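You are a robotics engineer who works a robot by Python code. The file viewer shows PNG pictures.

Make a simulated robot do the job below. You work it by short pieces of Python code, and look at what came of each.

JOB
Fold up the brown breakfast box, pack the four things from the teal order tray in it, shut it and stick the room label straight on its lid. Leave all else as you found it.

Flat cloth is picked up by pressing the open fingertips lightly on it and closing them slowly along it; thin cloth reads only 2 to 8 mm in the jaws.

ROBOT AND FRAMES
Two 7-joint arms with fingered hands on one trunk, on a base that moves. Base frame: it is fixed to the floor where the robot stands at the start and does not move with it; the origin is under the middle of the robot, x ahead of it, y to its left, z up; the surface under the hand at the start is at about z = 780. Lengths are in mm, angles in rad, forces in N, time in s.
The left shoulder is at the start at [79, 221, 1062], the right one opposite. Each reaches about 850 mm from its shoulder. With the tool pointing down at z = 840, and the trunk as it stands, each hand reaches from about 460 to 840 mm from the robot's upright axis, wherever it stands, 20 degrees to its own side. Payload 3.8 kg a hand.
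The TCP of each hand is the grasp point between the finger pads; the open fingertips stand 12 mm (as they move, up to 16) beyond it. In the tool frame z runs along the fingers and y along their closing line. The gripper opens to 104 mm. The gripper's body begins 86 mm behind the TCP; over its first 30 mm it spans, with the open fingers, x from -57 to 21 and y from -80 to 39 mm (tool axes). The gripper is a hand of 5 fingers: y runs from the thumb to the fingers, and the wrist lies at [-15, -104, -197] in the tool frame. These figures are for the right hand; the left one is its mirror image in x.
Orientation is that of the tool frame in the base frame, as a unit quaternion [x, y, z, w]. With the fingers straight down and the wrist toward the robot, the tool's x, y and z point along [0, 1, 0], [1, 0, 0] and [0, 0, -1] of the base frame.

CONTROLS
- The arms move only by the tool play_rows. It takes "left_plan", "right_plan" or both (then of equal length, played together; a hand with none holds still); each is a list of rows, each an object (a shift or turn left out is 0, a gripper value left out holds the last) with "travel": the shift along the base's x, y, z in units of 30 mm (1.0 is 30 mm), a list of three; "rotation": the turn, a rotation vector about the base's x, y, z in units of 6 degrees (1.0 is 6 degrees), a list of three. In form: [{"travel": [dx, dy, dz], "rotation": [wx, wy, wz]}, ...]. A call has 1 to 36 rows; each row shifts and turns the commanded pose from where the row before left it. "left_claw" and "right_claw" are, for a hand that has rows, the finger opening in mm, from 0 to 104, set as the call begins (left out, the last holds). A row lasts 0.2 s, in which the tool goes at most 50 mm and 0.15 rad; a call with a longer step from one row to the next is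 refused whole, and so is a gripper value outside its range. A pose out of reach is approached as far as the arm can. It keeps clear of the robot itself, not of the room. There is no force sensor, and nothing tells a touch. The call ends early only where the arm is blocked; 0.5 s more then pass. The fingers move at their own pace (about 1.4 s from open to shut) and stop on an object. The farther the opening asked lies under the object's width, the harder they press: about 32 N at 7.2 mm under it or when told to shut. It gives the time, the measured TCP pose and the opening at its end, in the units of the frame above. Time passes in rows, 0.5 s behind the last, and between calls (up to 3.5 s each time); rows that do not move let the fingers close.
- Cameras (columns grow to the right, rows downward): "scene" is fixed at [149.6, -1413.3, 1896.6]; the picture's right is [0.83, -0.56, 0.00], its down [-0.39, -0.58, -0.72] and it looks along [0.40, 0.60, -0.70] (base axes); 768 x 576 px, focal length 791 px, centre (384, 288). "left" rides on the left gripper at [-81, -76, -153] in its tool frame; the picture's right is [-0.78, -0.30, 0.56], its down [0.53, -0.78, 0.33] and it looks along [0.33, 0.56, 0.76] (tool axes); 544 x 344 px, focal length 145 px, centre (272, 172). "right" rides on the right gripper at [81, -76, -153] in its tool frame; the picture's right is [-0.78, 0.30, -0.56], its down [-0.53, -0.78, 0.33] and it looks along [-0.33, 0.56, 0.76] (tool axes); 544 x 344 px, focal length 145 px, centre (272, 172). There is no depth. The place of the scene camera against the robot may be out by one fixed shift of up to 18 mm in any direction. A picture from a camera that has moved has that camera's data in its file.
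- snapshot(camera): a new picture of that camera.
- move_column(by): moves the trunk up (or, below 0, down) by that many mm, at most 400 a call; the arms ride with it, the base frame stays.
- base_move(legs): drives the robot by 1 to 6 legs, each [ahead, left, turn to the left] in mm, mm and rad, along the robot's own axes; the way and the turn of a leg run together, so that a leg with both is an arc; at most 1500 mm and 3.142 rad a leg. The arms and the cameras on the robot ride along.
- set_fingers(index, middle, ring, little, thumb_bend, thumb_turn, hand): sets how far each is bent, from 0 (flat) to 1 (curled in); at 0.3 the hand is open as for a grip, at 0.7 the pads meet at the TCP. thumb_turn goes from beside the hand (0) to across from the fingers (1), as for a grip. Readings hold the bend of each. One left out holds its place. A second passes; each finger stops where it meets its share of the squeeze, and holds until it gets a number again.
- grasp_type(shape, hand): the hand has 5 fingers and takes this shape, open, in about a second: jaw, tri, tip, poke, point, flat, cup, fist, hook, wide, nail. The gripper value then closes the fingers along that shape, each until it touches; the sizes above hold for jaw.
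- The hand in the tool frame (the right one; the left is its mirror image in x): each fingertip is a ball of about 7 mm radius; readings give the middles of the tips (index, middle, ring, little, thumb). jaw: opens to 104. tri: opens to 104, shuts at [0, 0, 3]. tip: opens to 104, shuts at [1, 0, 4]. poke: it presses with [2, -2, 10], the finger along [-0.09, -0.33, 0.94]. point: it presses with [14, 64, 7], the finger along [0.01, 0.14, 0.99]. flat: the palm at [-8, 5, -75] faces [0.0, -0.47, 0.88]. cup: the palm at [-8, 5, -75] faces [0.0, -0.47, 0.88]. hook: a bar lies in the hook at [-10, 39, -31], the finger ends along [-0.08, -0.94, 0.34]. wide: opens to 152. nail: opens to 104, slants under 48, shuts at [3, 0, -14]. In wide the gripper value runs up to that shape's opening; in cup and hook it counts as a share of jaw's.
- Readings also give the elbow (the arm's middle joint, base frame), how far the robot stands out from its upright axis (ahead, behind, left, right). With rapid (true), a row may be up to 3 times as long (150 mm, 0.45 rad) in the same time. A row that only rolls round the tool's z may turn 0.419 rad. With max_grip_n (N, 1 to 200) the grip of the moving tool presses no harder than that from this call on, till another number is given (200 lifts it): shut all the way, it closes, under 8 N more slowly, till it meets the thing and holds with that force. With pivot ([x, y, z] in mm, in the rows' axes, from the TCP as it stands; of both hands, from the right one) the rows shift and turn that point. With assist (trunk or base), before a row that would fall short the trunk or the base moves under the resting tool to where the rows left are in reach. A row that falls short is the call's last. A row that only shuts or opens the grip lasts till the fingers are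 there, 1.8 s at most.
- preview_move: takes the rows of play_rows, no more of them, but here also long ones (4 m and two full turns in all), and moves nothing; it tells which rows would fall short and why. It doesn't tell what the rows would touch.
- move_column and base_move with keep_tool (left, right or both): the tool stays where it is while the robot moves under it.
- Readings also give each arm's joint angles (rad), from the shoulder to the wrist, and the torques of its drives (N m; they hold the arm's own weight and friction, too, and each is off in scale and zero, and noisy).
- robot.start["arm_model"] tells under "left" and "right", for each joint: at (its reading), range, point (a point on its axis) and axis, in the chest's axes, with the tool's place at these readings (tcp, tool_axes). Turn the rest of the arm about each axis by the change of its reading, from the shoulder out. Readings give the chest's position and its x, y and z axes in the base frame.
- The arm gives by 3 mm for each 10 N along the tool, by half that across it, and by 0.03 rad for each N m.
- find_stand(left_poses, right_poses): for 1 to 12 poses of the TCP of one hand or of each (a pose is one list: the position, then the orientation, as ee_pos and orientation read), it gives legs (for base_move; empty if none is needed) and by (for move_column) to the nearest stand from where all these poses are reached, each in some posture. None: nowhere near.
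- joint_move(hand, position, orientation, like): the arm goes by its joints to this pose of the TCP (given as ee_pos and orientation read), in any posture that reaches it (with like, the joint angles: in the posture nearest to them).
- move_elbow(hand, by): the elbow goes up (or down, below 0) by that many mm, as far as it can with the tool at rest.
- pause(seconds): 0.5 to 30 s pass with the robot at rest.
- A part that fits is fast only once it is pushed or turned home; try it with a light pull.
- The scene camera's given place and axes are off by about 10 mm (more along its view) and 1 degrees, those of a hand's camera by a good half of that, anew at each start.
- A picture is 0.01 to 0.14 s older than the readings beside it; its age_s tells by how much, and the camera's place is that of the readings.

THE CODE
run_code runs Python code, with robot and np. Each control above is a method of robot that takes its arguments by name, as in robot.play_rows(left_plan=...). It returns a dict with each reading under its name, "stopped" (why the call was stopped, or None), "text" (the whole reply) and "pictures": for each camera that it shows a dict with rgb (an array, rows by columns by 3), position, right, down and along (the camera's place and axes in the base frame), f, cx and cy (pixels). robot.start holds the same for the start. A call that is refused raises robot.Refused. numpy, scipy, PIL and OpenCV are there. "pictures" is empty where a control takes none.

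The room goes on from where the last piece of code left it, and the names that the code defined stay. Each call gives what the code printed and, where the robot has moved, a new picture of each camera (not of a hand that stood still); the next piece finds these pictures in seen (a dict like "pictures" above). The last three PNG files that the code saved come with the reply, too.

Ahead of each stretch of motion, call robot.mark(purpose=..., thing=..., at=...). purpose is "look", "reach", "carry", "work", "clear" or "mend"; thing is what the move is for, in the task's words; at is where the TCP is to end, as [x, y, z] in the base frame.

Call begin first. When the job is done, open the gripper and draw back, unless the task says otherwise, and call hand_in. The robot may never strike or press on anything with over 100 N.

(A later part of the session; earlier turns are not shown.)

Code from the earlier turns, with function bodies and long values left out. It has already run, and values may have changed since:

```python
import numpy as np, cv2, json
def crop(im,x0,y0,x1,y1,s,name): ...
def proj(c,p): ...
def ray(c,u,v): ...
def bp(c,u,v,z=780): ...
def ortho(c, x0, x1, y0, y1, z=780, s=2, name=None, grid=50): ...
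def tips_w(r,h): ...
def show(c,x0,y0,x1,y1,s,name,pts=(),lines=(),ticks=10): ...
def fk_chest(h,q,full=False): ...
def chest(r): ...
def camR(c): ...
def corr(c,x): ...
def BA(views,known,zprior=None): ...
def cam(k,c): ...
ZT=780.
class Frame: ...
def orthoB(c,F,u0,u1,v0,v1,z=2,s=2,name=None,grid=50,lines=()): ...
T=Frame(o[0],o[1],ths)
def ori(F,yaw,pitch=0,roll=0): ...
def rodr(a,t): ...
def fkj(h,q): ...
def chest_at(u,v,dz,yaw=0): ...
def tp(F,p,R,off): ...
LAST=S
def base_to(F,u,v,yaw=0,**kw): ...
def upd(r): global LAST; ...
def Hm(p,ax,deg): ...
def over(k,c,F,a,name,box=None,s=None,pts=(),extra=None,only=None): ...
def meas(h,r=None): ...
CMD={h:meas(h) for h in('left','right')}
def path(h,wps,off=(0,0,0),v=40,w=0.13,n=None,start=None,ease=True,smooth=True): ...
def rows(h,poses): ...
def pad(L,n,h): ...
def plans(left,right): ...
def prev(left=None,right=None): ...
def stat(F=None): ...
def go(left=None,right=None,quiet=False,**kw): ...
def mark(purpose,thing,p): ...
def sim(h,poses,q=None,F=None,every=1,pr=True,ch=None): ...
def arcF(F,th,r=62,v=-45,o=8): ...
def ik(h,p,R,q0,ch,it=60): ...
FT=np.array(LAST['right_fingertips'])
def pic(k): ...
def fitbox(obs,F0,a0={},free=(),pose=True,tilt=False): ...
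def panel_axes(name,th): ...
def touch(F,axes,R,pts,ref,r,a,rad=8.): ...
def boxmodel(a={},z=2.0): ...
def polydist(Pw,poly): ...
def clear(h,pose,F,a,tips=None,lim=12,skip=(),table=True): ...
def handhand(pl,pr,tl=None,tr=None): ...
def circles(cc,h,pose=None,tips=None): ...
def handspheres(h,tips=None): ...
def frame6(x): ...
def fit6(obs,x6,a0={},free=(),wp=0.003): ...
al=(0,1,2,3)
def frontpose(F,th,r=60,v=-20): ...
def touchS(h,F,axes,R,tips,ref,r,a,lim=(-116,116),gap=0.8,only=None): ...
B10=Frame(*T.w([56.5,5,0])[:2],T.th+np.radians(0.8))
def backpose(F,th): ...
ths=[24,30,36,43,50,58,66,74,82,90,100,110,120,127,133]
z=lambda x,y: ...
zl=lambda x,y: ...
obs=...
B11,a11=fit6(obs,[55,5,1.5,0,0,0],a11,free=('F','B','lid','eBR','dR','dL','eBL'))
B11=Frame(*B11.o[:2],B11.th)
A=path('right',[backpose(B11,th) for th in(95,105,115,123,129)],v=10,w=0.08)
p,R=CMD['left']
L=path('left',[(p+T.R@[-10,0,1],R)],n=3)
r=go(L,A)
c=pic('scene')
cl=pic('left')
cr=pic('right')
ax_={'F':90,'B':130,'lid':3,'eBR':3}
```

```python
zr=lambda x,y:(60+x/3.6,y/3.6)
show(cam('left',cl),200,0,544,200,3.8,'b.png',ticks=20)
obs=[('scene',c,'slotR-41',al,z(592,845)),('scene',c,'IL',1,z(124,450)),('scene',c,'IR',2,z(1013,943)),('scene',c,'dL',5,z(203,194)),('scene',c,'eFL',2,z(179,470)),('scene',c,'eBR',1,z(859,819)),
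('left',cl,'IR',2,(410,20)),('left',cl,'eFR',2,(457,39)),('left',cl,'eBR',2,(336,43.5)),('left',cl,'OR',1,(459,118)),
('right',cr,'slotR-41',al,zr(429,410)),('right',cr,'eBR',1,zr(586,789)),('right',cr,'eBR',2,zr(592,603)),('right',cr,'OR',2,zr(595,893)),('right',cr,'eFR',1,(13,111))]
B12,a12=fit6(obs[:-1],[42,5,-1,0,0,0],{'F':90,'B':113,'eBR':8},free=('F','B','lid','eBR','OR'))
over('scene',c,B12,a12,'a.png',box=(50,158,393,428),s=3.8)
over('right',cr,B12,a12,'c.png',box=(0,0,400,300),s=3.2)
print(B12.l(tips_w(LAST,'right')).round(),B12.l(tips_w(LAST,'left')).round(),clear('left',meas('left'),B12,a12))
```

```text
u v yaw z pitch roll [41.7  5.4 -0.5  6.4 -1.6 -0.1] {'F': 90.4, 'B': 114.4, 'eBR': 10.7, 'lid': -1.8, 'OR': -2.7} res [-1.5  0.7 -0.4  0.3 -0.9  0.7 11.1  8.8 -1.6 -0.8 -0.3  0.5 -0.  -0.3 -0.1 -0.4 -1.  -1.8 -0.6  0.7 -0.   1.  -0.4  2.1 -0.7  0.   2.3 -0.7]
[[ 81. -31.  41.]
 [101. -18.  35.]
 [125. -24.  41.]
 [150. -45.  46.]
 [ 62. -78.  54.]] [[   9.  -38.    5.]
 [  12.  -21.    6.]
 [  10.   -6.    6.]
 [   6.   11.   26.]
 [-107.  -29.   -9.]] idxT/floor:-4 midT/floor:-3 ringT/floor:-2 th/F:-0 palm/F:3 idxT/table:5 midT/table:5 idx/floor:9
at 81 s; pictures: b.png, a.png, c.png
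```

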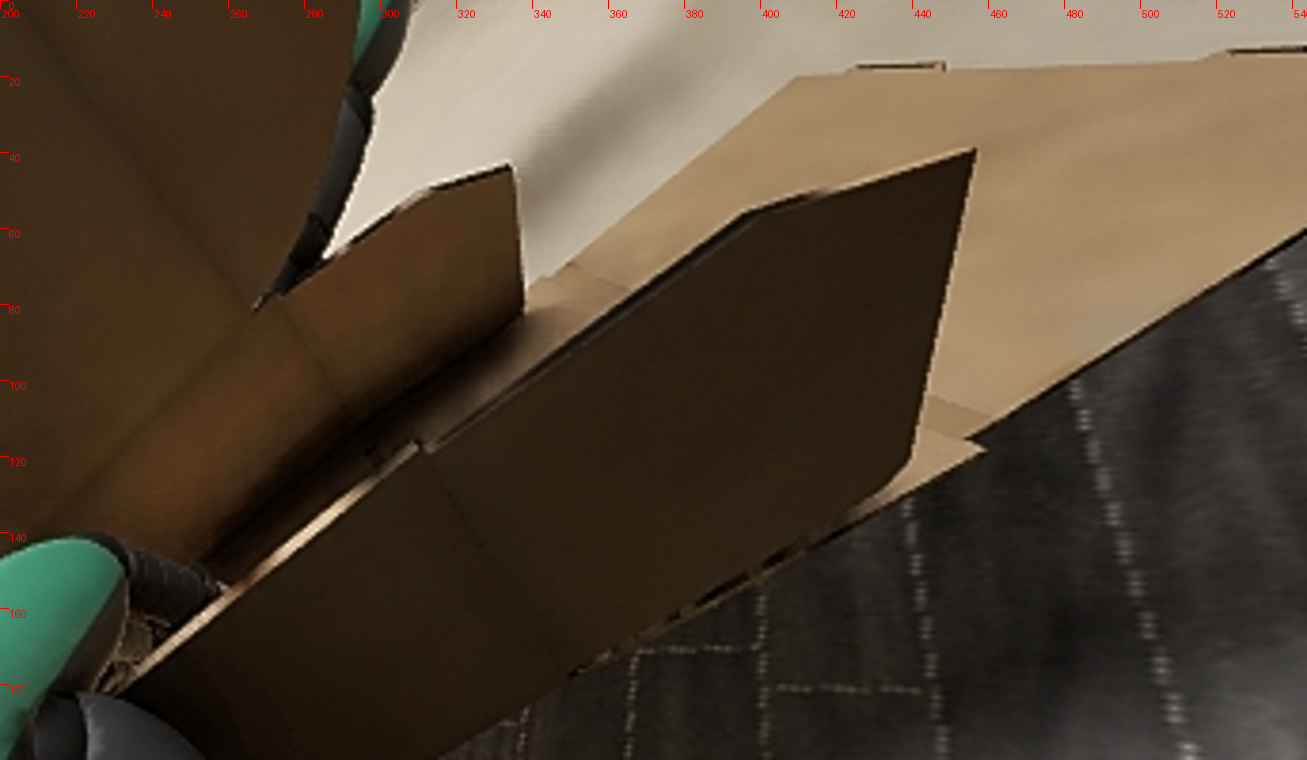

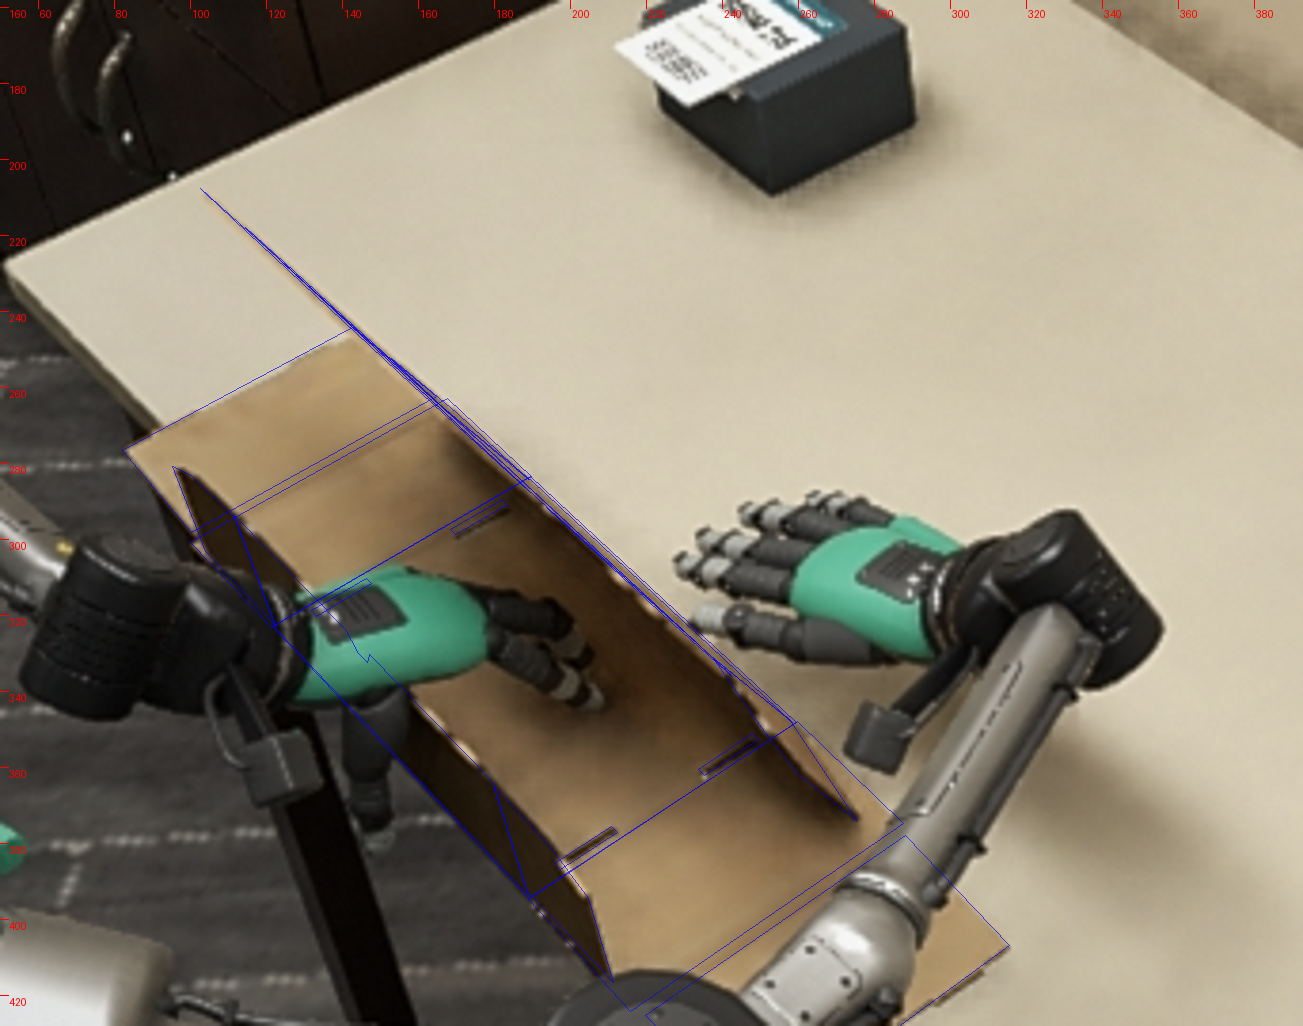

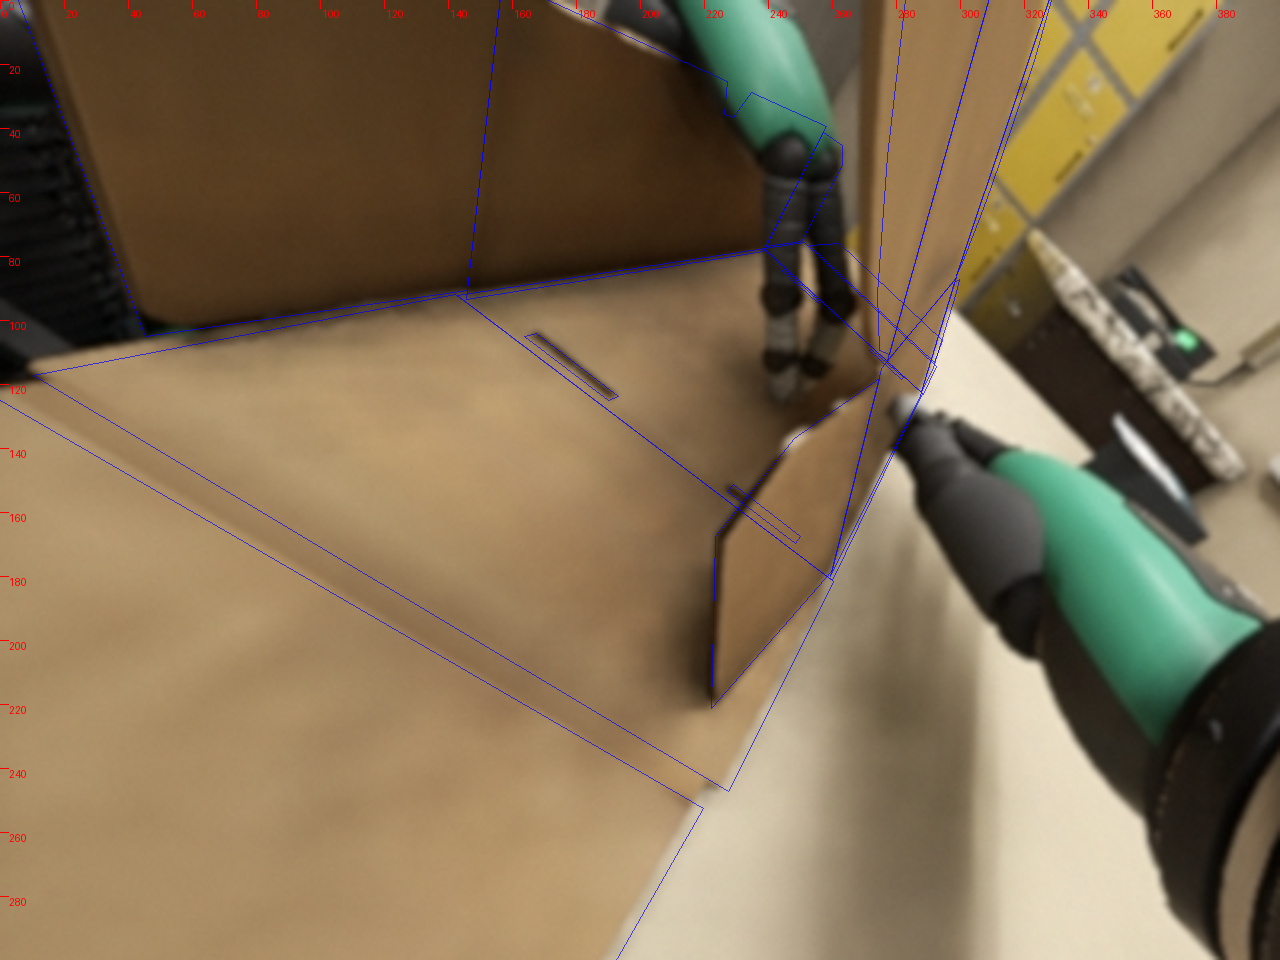

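```python
B12f=Frame(*B12.o[:2],B12.th,ZT+3)
def backpose2(F,th,r):
    R=CMD['right'][1]
    return touchS('right',F,panel_axes('B',th),R,FT,FT[4],r,-78)
print(B12f.l(CMD['right'][0]+CMD['right'][1]@FT[4]).round(1))
W_=[backpose2(B12f,th,r) for th,r in((124,60),(129,58),(134,56))]
for p,R in W_: print(B12f.l(p+R@FT[4]).round(1),clear('right',(p,R),B12f,{'B':130,'F':90,'eBR':10},FT,lim=5,skip=('B',)))
p,R=CMD['left']
L=[(p+[0,0,-2.5],R)]
A=[CMD['right']]+path('right',W_,v=6)
r=go(L,A);print(r['left_joint torques'])
c=pic('scene');cl=pic('left');cr=pic('right')
ax_={'F':90,'B':130,'lid':1,'eBR':8}
over('scene',c,B12f,ax_,'a.png',box=(50,158,393,428),s=3.8)
over('right',cr,B12f,ax_,'b.png',box=(0,0,400,300),s=3.2)
```

```text
[ 56.  -77.7  53.3]
[ 50.7 -78.   55.7] 
[ 47.3 -78.   51.6] 
[ 44.4 -78.   47.4] 
left tcp [ -9.  -24.9   3.4] err [-0.4 -1.   7.8] rot [ 0.  -1.8 -0. ] w 96.9 bend [0.3, 0.3, 0.3, 0.3, 0.35, 0.97] 
   q [1.436, 0.187, -1.602, 1.96, 0.377, -1.546, 1.482] elb [-185.  320.  174.] 
   tips [[49.3, -33.1, 10.3], [49.6, -16.7, 9.5], [50.2, -0.6, 11.5], [45.2, 16.4, 31.5], [-66.9, -23.2, -7.7]]
right tcp [ 127.5 -110.5   -4.3] err [-3.7 -1.7  5. ] rot [ 0.2  0.1 -0.4] w 0.1 bend [0.0, 0.0, 0.0, 0.0, 0.73, 0.0] 
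   q [1.171, 1.016, -1.014, 1.351, 2.162, -1.236, -1.419] elb [-137. -388.  189.] 
   tips [[103.8, -25.8, 44.8], [124.0, -13.8, 39.4], [147.5, -19.1, 45.5], [172.8, -40.7, 52.3], [89.4, -71.3, 57.6]]
[9.62, 1.45, 0.49, -0.62, 0.59, -0.14, -0.11]
at 85 s; pictures: scene, right, a.png, b.png
```

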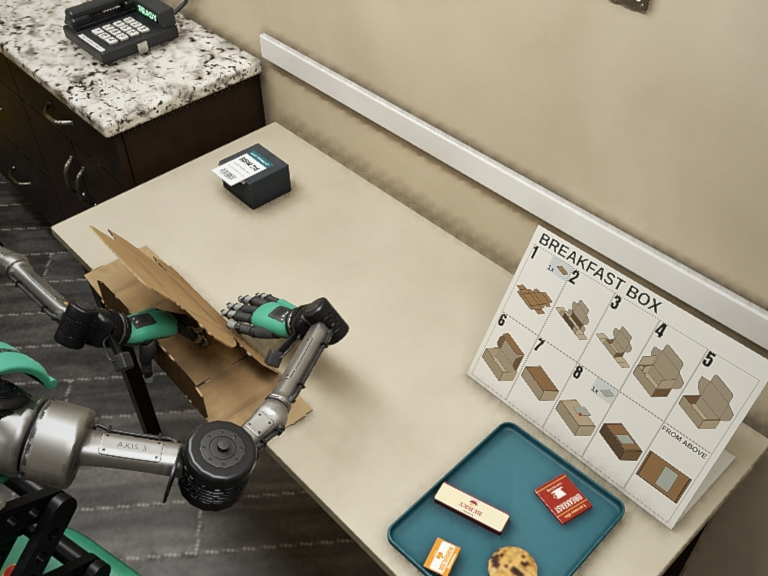

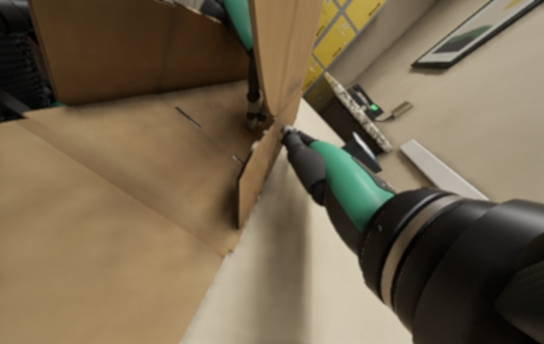

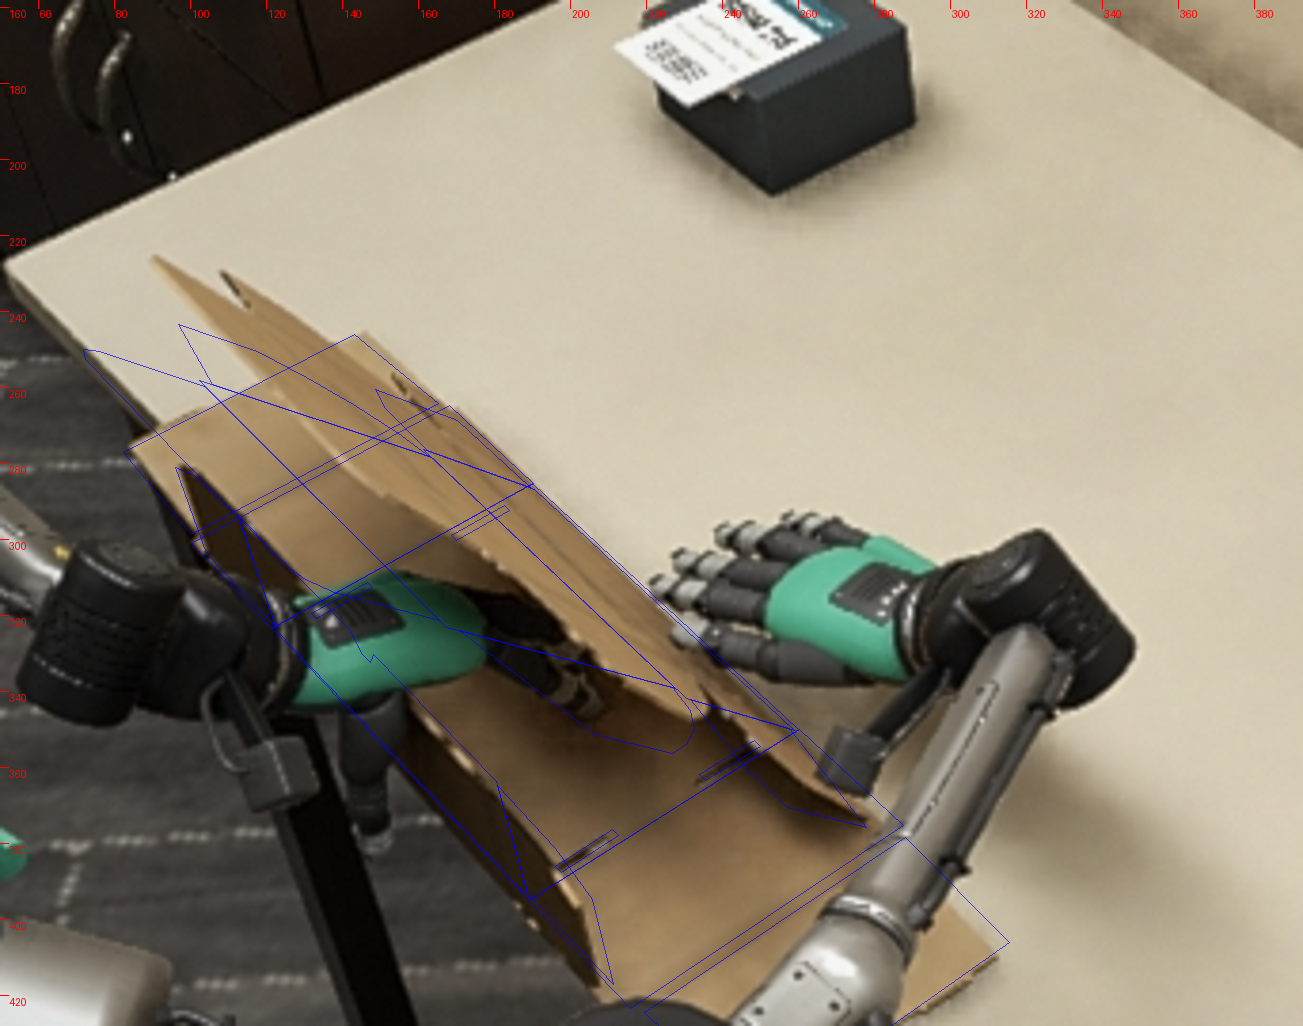

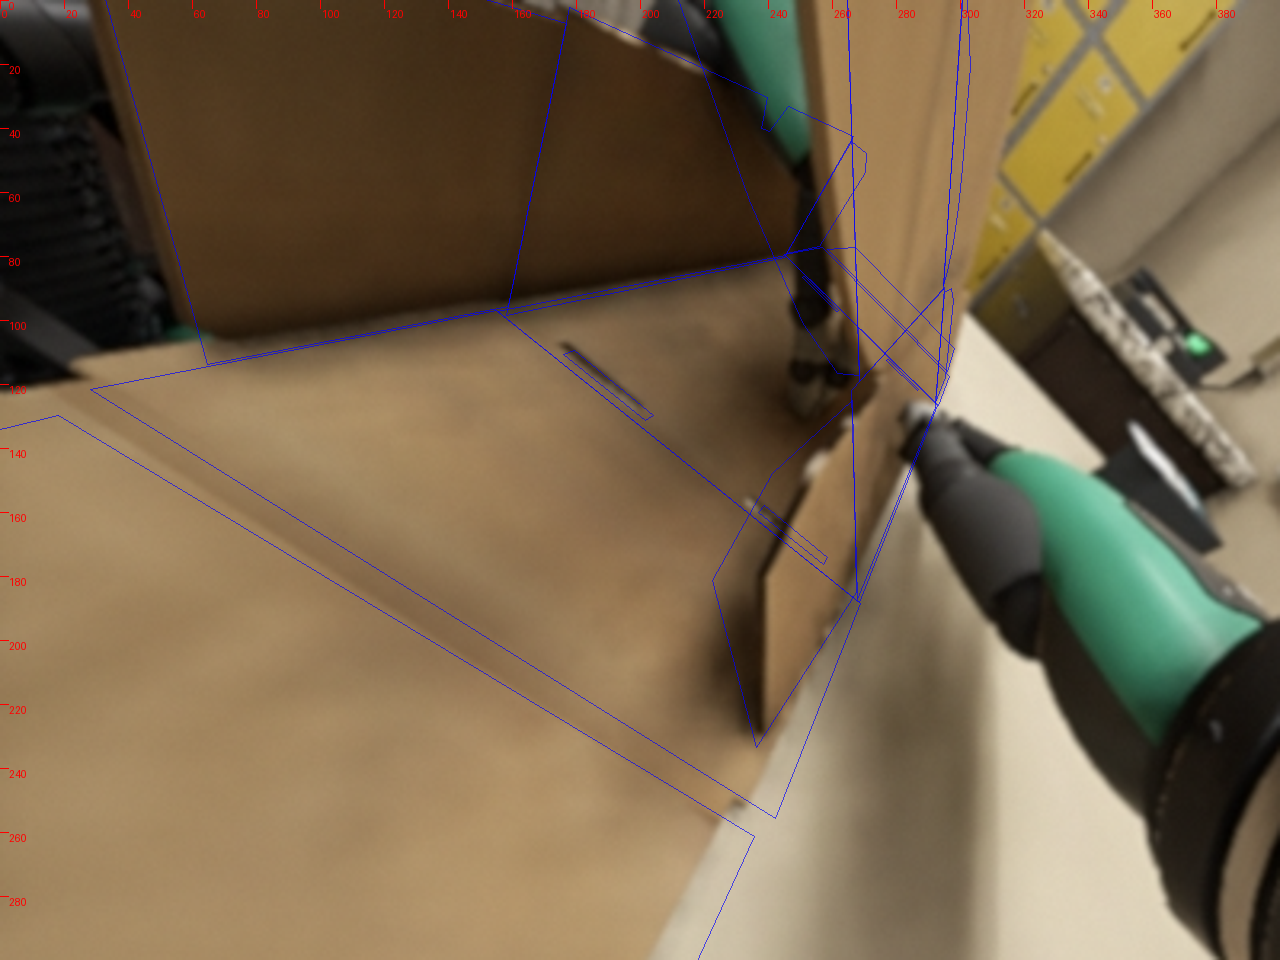

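```python
zr=lambda x,y:(x/3.2,y/3.2)
obs=[('scene',c,'slotR-41',al,z(586,849)),('scene',c,'IL',1,z(127,446)),('scene',c,'IL',2,z(363,331)),('scene',c,'IR',2,z(1001,956)),('scene',c,'dL',5,z(222,271)),('scene',c,'eFL',2,z(181,466)),('scene',c,'tuck',3,z(151,257)),
('right',cr,'slotR-41',al,zr(603,378)),('right',cr,'eBR',1,zr(763,733)),('right',cr,'eBR',2,zr(763,578)),('right',cr,'OR',2,zr(748,812))]
B13,a13=fit6(obs,[41,5,-1.5,3,0,0],{'F':90,'B':121,'eBR':8},free=('B','lid','eBR'),wp=0.02)
need=129.5-a13['B'];t=np.radians(a13['B']+need/2)
nrm=B13.R@np.array([-np.sin(t),0,np.cos(t)]);dd=B13.R@np.array([np.cos(t),0,np.sin(t)])
dv=nrm*np.radians(need)*62*1.1+dd*2;print(need,dv@T.R)
p,R=CMD['right']
A=path('right',[(p+dv,R)],n=3)
r=go(None,A)
c=pic('scene');cl=pic('left');cr=pic('right')
ax_=dict(a13,B=129.5)
over('scene',c,B13,ax_,'a.png',box=(50,158,393,428),s=3.8)
over('right',cr,B13,ax_,'b.png',box=(0,0,400,300),s=3.2)
```

```text
u v yaw z pitch roll [40.1  6.1 -1.8  2.5 -0.1 -0. ] {'F': 90.0, 'B': 121.4, 'eBR': 2.4, 'lid': -0.6} res [-2.2  1.4  0.7  0.3  0.1  0.2 -1.2 -0.6 -0.2 -1.1 -0.7 -0.6  0.6  0.9 -0.1 -0.3 -0.4  4.1 -0.1  0.2  1.8 -0.5]
8.065438259800985 [-8.967  0.275 -3.96 ]
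left tcp [ -9.4 -25.2   3.9] err [-0.7 -1.3  8.3] rot [-0.1 -1.8 -0.1] w 97.0 bend [0.3, 0.3, 0.3, 0.3, 0.35, 0.97] 
   q [1.436, 0.187, -1.602, 1.962, 0.377, -1.546, 1.482] elb [-185.  320.  174.] 
   tips [[48.9, -33.5, 10.9], [49.3, -17.2, 10.1], [49.9, -1.1, 12.1], [44.9, 16.1, 32.0], [-67.2, -23.5, -7.2]]
right tcp [ 120.8 -110.3  -10.4] err [-1.4 -1.8  2.9] rot [ 0.1 -0.  -0.5] w 0.1 bend [0.0, 0.0, 0.0, 0.0, 0.72, 0.0] 
   q [1.145, 1.04, -1.012, 1.389, 2.164, -1.211, -1.417] elb [-141. -394.  194.] 
   tips [[97.3, -25.5, 38.5], [118.4, -12.6, 37.3], [141.0, -18.9, 39.2], [166.2, -40.5, 46.1], [81.0, -72.0, 50.0]]
at 88 s; pictures: scene, right, a.png, b.png
```

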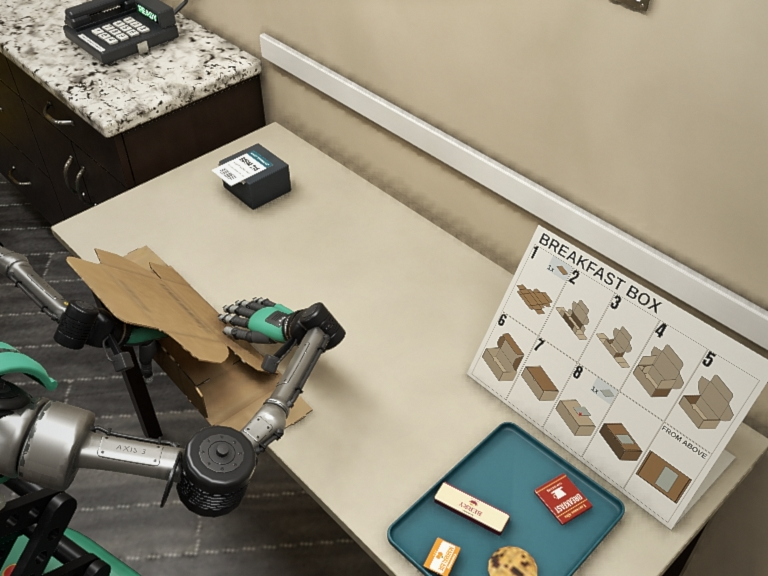

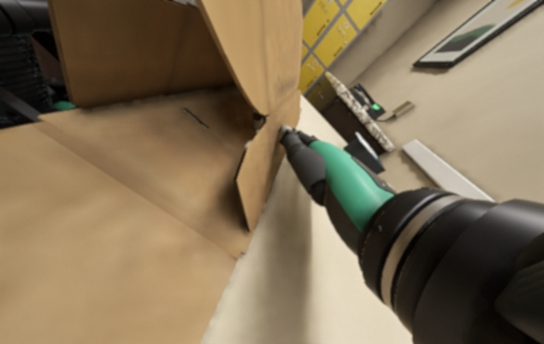

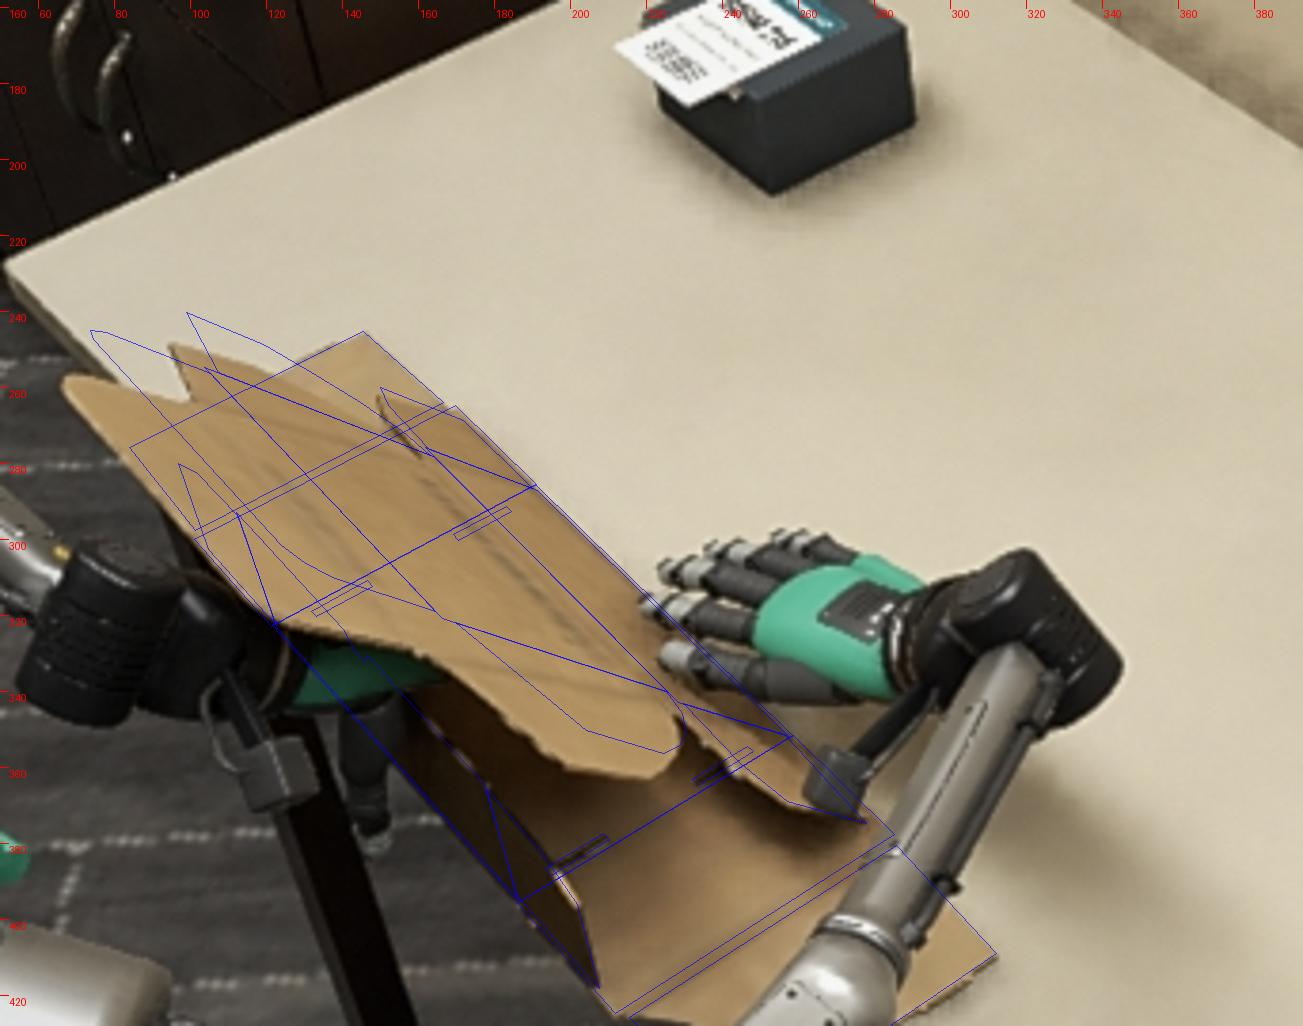

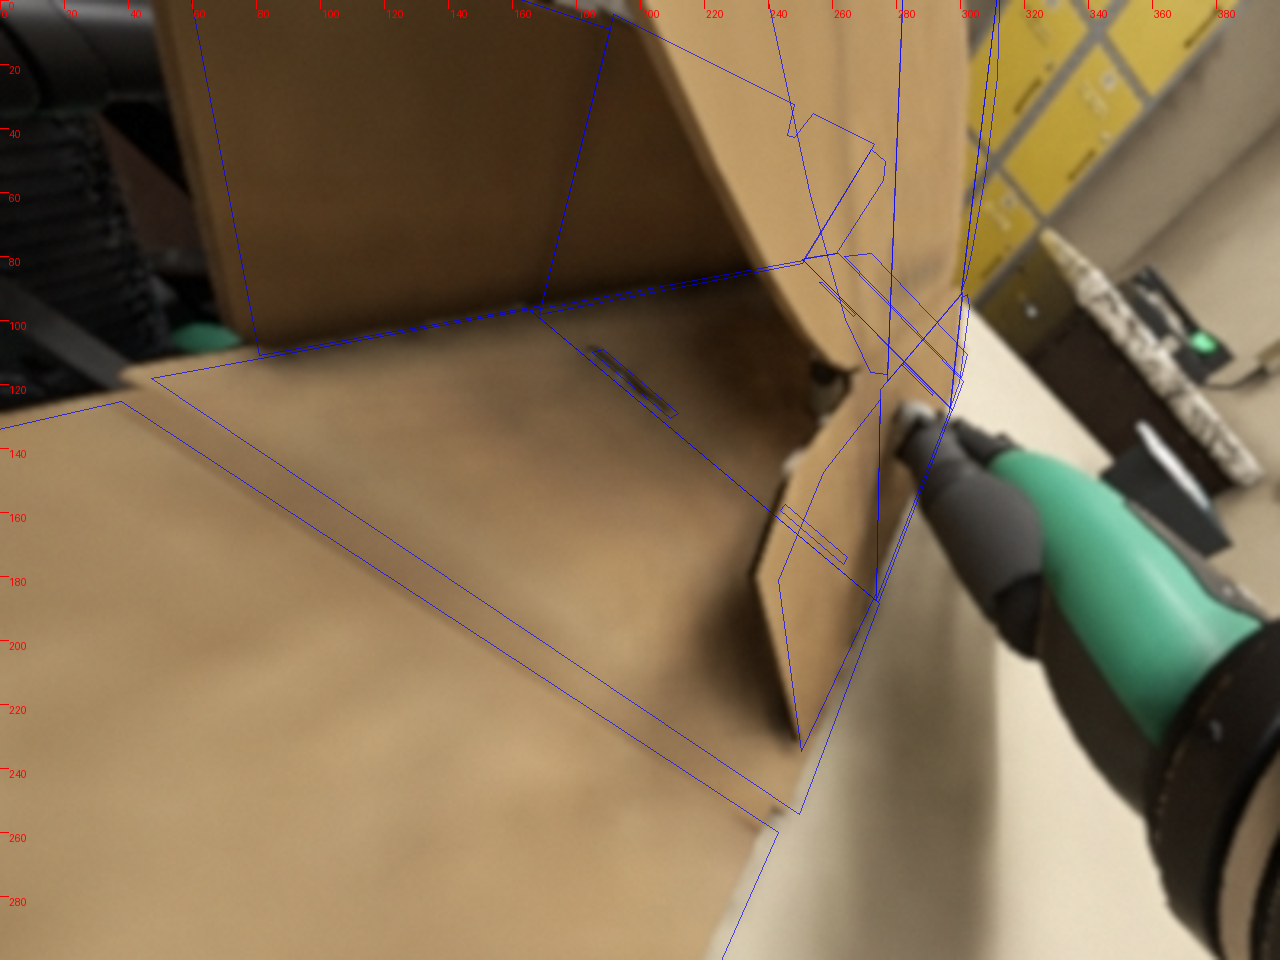

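```python
B13=Frame(*B13.o[:2],B13.th)
A=path('right',[touchS('right',B13,panel_axes('B',th),CMD['right'][1],FT,FT[4],62,v) for th,v in((118,-78),(100,-78),(80,-90))],v=14)
mark('clear','back wall of the box',A[-1][0])
r=go(None,A)
c=pic('scene');cl=pic('left');cr=pic('right')
ax_={'F':90,'B':92,'lid':0,'eBR':3}
over('scene',c,B13,ax_,'a.png',box=(50,158,393,428),s=3.8)
over('right',cr,B13,ax_,'b.png',box=(0,0,400,300),s=3.2)
over('left',cl,B13,ax_,'c.png',box=(100,0,544,344),s=2.8)
```

```text
left tcp [ -9.2 -24.8   3.7] err [-0.6 -0.9  8.1] rot [-0.1 -1.8 -0. ] w 97.0 bend [0.3, 0.3, 0.3, 0.3, 0.35, 0.97] 
   q [1.44, 0.187, -1.599, 1.963, 0.379, -1.552, 1.482] elb [-182.  322.  177.] 
   tips [[49.1, -33.1, 10.7], [49.4, -16.7, 9.8], [50.0, -0.6, 11.9], [45.0, 16.5, 31.8], [-67.1, -23.2, -7.4]]
right tcp [ 176.9 -123.9    2.2] err [-2.4 -1.3  1.4] rot [-0.2 -0.4 -0.2] w 0.1 bend [0.0, 0.0, 0.0, 0.0, 0.7, 0.0] 
   q [1.302, 0.876, -1.042, 1.049, 2.143, -1.372, -1.508] elb [-106. -355.  197.] 
   tips [[152.6, -39.1, 50.6], [173.0, -25.6, 48.2], [196.2, -32.2, 51.6], [221.5, -53.7, 58.7], [128.9, -87.1, 61.5]]
at 91 s; pictures: scene, right, a.png, b.png, c.png
```

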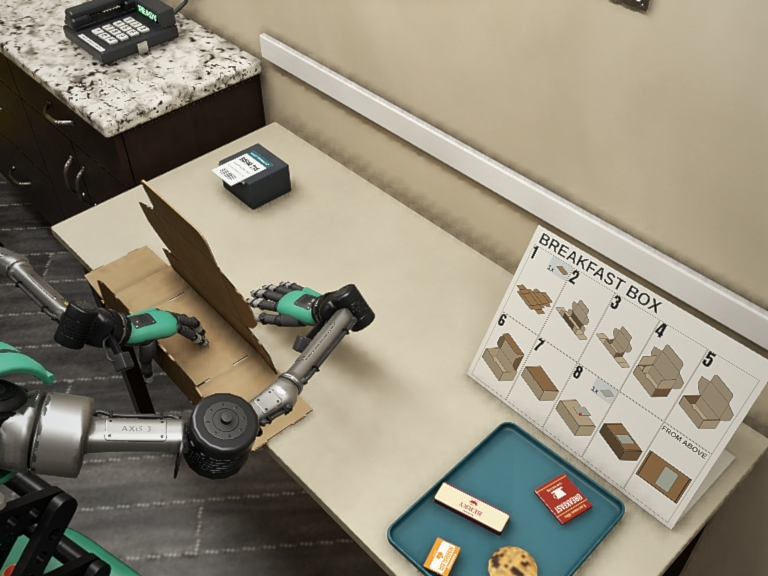

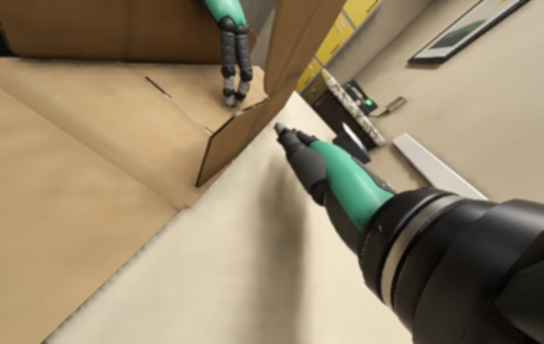

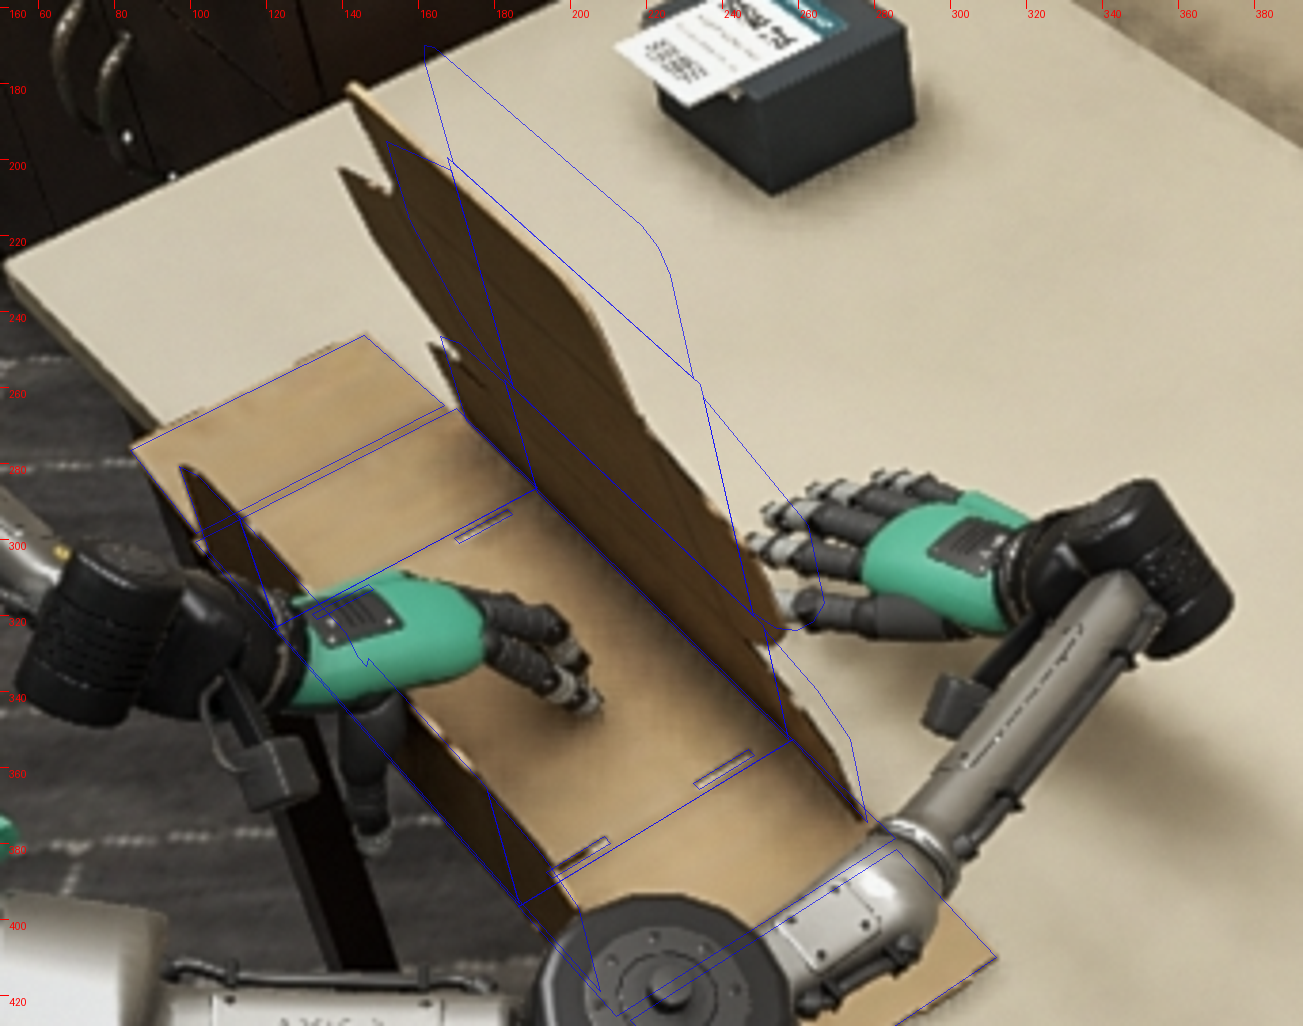

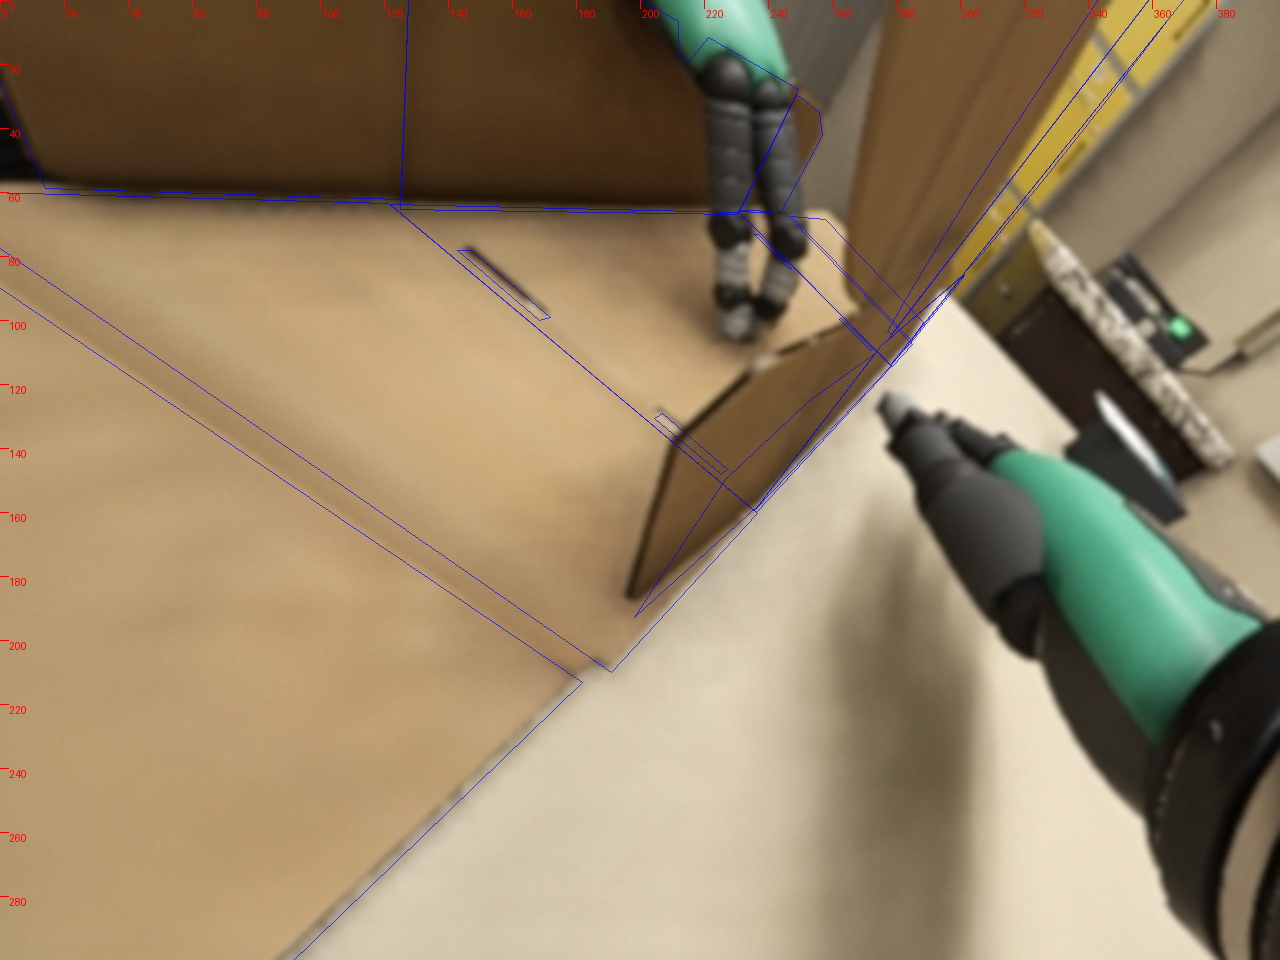

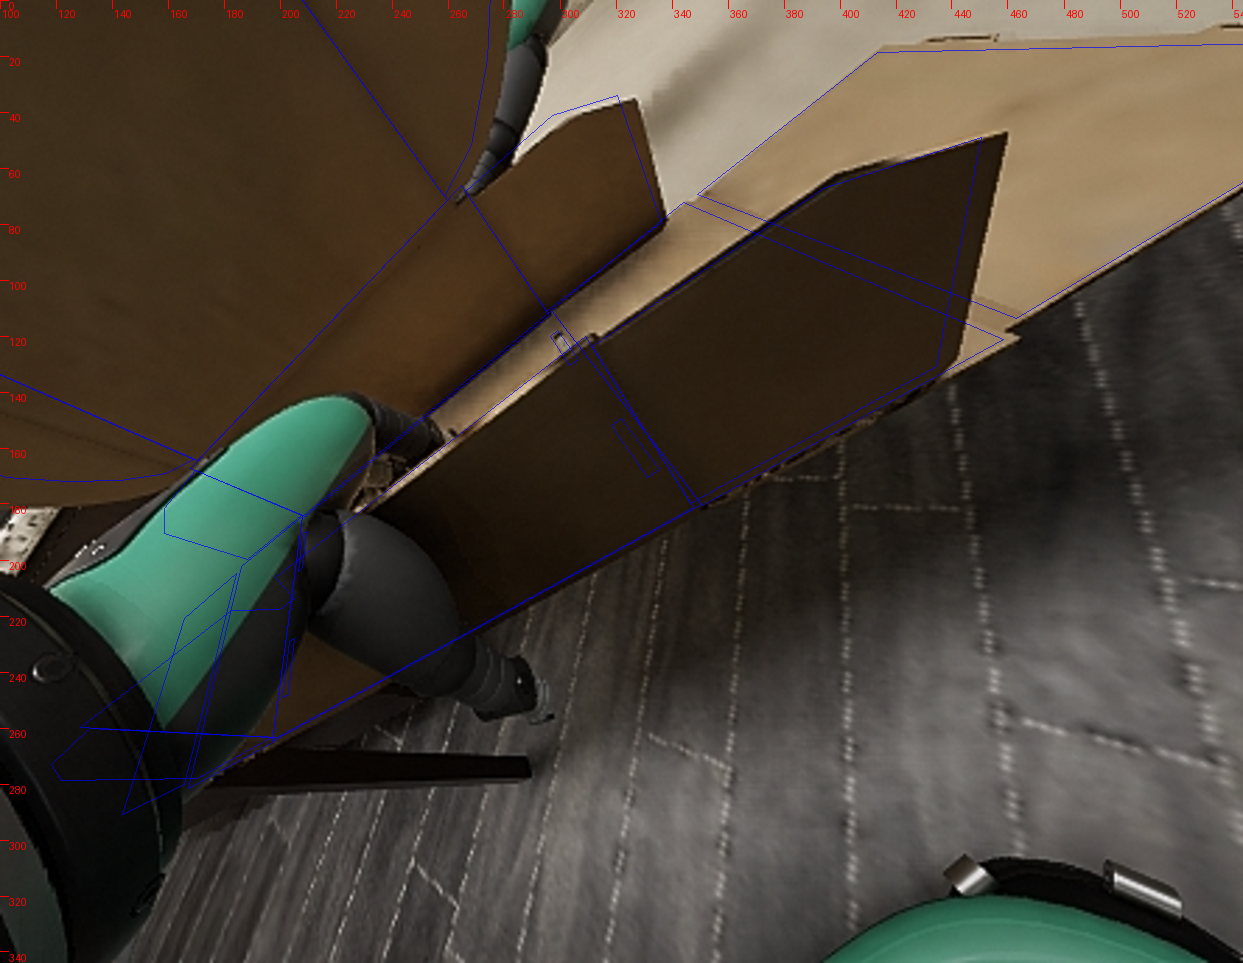

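```python
zl=lambda x,y:(100+x/2.8,y/2.8)
obs=[('scene',c,'slotR-41',al,z(581,857)),('scene',c,'slotR41',al,z(724,769)),('scene',c,'slotL41',al,z(483,526)),('scene',c,'IL',1,z(129,445)),('scene',c,'IL',2,z(364,333)),('scene',c,'IR',2,z(1000,956)),('scene',c,'dL',5,z(338,168)),('scene',c,'eBL',2,z(429,344)),('scene',c,'eFL',2,z(181,466)),('scene',c,'tuck',3,z(352,84)),
('right',cr,'slotR-41',al,zr(508,280)),('right',cr,'eBR',1,zr(629,598)),('right',cr,'eBR',2,zr(675,440)),('left',cl,'eBR',2,zl(636,99)),('left',cl,'eFR',2,zl(1007,132)),('left',cl,'OR',1,zl(1020,338))]
B14,a14=fit6(obs,[40,6,-1.8,2,0,0],{'F':90,'B':100,'eBR':3},free=('F','B','lid','eBR'),wp=0.02)
B14=Frame(*B14.o[:2],B14.th,ZT+1.5)
def touchP(h,F,axes,R,tips,ref,r,a,rlim,alim,gap=0.8):
    hh,d,n,ax=axes;nm,C,rr=handspheres(h,tips);M=F.R.T@R;Q=C@M.T;q=M@np.asarray(ref)
    t=hh+d*(r-q@d)+ax*(a-(q+hh)@ax);A_=(t+Q)@ax;D_=(t+Q-hh)@d
    ex=np.hypot(np.maximum(0,np.maximum(alim[0]-A_,A_-alim[1])),np.maximum(0,np.maximum(rlim[0]-D_,D_-rlim[1])))
    ok=ex<rr;re=np.sqrt(np.maximum(rr**2-ex**2,0))
    t=t+n*(-gap-((Q@n+re)[ok]).max())
    return F.w(t),R
def pushback(th,r=112):
    hh,d,n,ax=panel_axes('B',th)
    return touchP('right',B14,(hh,d,-n,ax),ori(B14,52,np.interp(th,[50,100],[0,15])),FT,FT[2],r,-85,(0,233),(-180,180))
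for th in(108,100,80,60,45):
    P_=pushback(th);print(th,B14.l(P_[0]+FT@P_[1].T).round().tolist(),clear('right',P_,B14,dict(a14,B=min(th,101)),FT,lim=6),handhand(meas('left'),P_))
R1=CMD['right'][1]
Rr=path('right',[(B14.w([135,-120,62]),ori(B14,90,17)),(B14.w([105,-212,85]),ori(B14,76,17)),(B14.w([45,-205,105]),ori(B14,60,15)),(B14.w([18,-130,108]),ori(B14,54,15)),(pushback(108)[0]+pushback(108)[1]@FT[1],pushback(108)[1])],off=FT[1],v=34)
for i,P_ in enumerate(Rr): print(i,clear('right',P_,B14,a14,FT,lim=10),handhand(meas('left'),P_))
A=path('right',[pushback(th) for th in(95,80,65,52)],v=20,start=Rr[-1])
prev(None,Rr+A)
```

```text
u v yaw z pitch roll [39.6  5.8 -1.9  1.7 -0.1  0. ] {'F': 87.9, 'B': 100.0, 'eBR': 4.6, 'lid': -0.6} res [-1.  -0.1 -0.3 -0.1  0.  -0.4  0.5  0.7  0.2 -0.1 -1.3  0.5  0.1 -0.4 -0.8 -0.2 -1.7  0.2  0.4  1.5 -1.3  0.1 -1.5  3.9 -0.2 -0.1 -1.5 -0.9 -0.2 -0.3 -3.7
 -0.1]
108 [[-3.0, -60.0, 101.0], [22.0, -64.0, 102.0], [34.0, -85.0, 105.0], [34.0, -118.0, 108.0], [-52.0, -76.0, 116.0]]  palm/thT:18
100 [[12.0, -60.0, 106.0], [37.0, -64.0, 107.0], [49.0, -85.0, 110.0], [49.0, -118.0, 113.0], [-36.0, -76.0, 121.0]] litT/dR:0 ringT/lid:1 lit/dR:5 litT/lid:6 palm/thT:24
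80 [[51.0, -61.0, 109.0], [76.0, -64.0, 109.0], [89.0, -85.0, 113.0], [89.0, -118.0, 118.0], [4.0, -75.0, 129.0]] ringT/lid:0 litT/dR:1 palm/thT:46
60 [[89.0, -61.0, 99.0], [114.0, -64.0, 97.0], [126.0, -85.0, 102.0], [127.0, -117.0, 110.0], [42.0, -74.0, 122.0]] ringT/lid:0 litT/dR:4 mid/thT:70
45 [[113.0, -61.0, 83.0], [138.0, -65.0, 81.0], [151.0, -85.0, 86.0], [152.0, -117.0, 95.0], [68.0, -73.0, 108.0]] ringT/lid:0 midT/lid:6 mid/thT:77
0  mid/idxT:97
1  mid/idxT:110
2  idx/idxT:123
3  idx/idxT:141
4  idx/idxT:164
5  idx/idxT:183
6  idx/idxT:182
7  idx/idxT:168
8  cam/thT:142
9  cam/thT:113
10  cam/thT:85
11  palm/idxT:59
12  palm/thT:34
13  palm/thT:18
every row is in reach
right fingertips at the last pose, as now bent (base frame): [[509.0, -427.0, 877.0], [533.0, -431.0, 872.0], [548.0, -449.0, 877.0], [555.0, -480.0, 890.0], [463.0, -446.0, 899.0]]
at 93 s; pictures: scene
```

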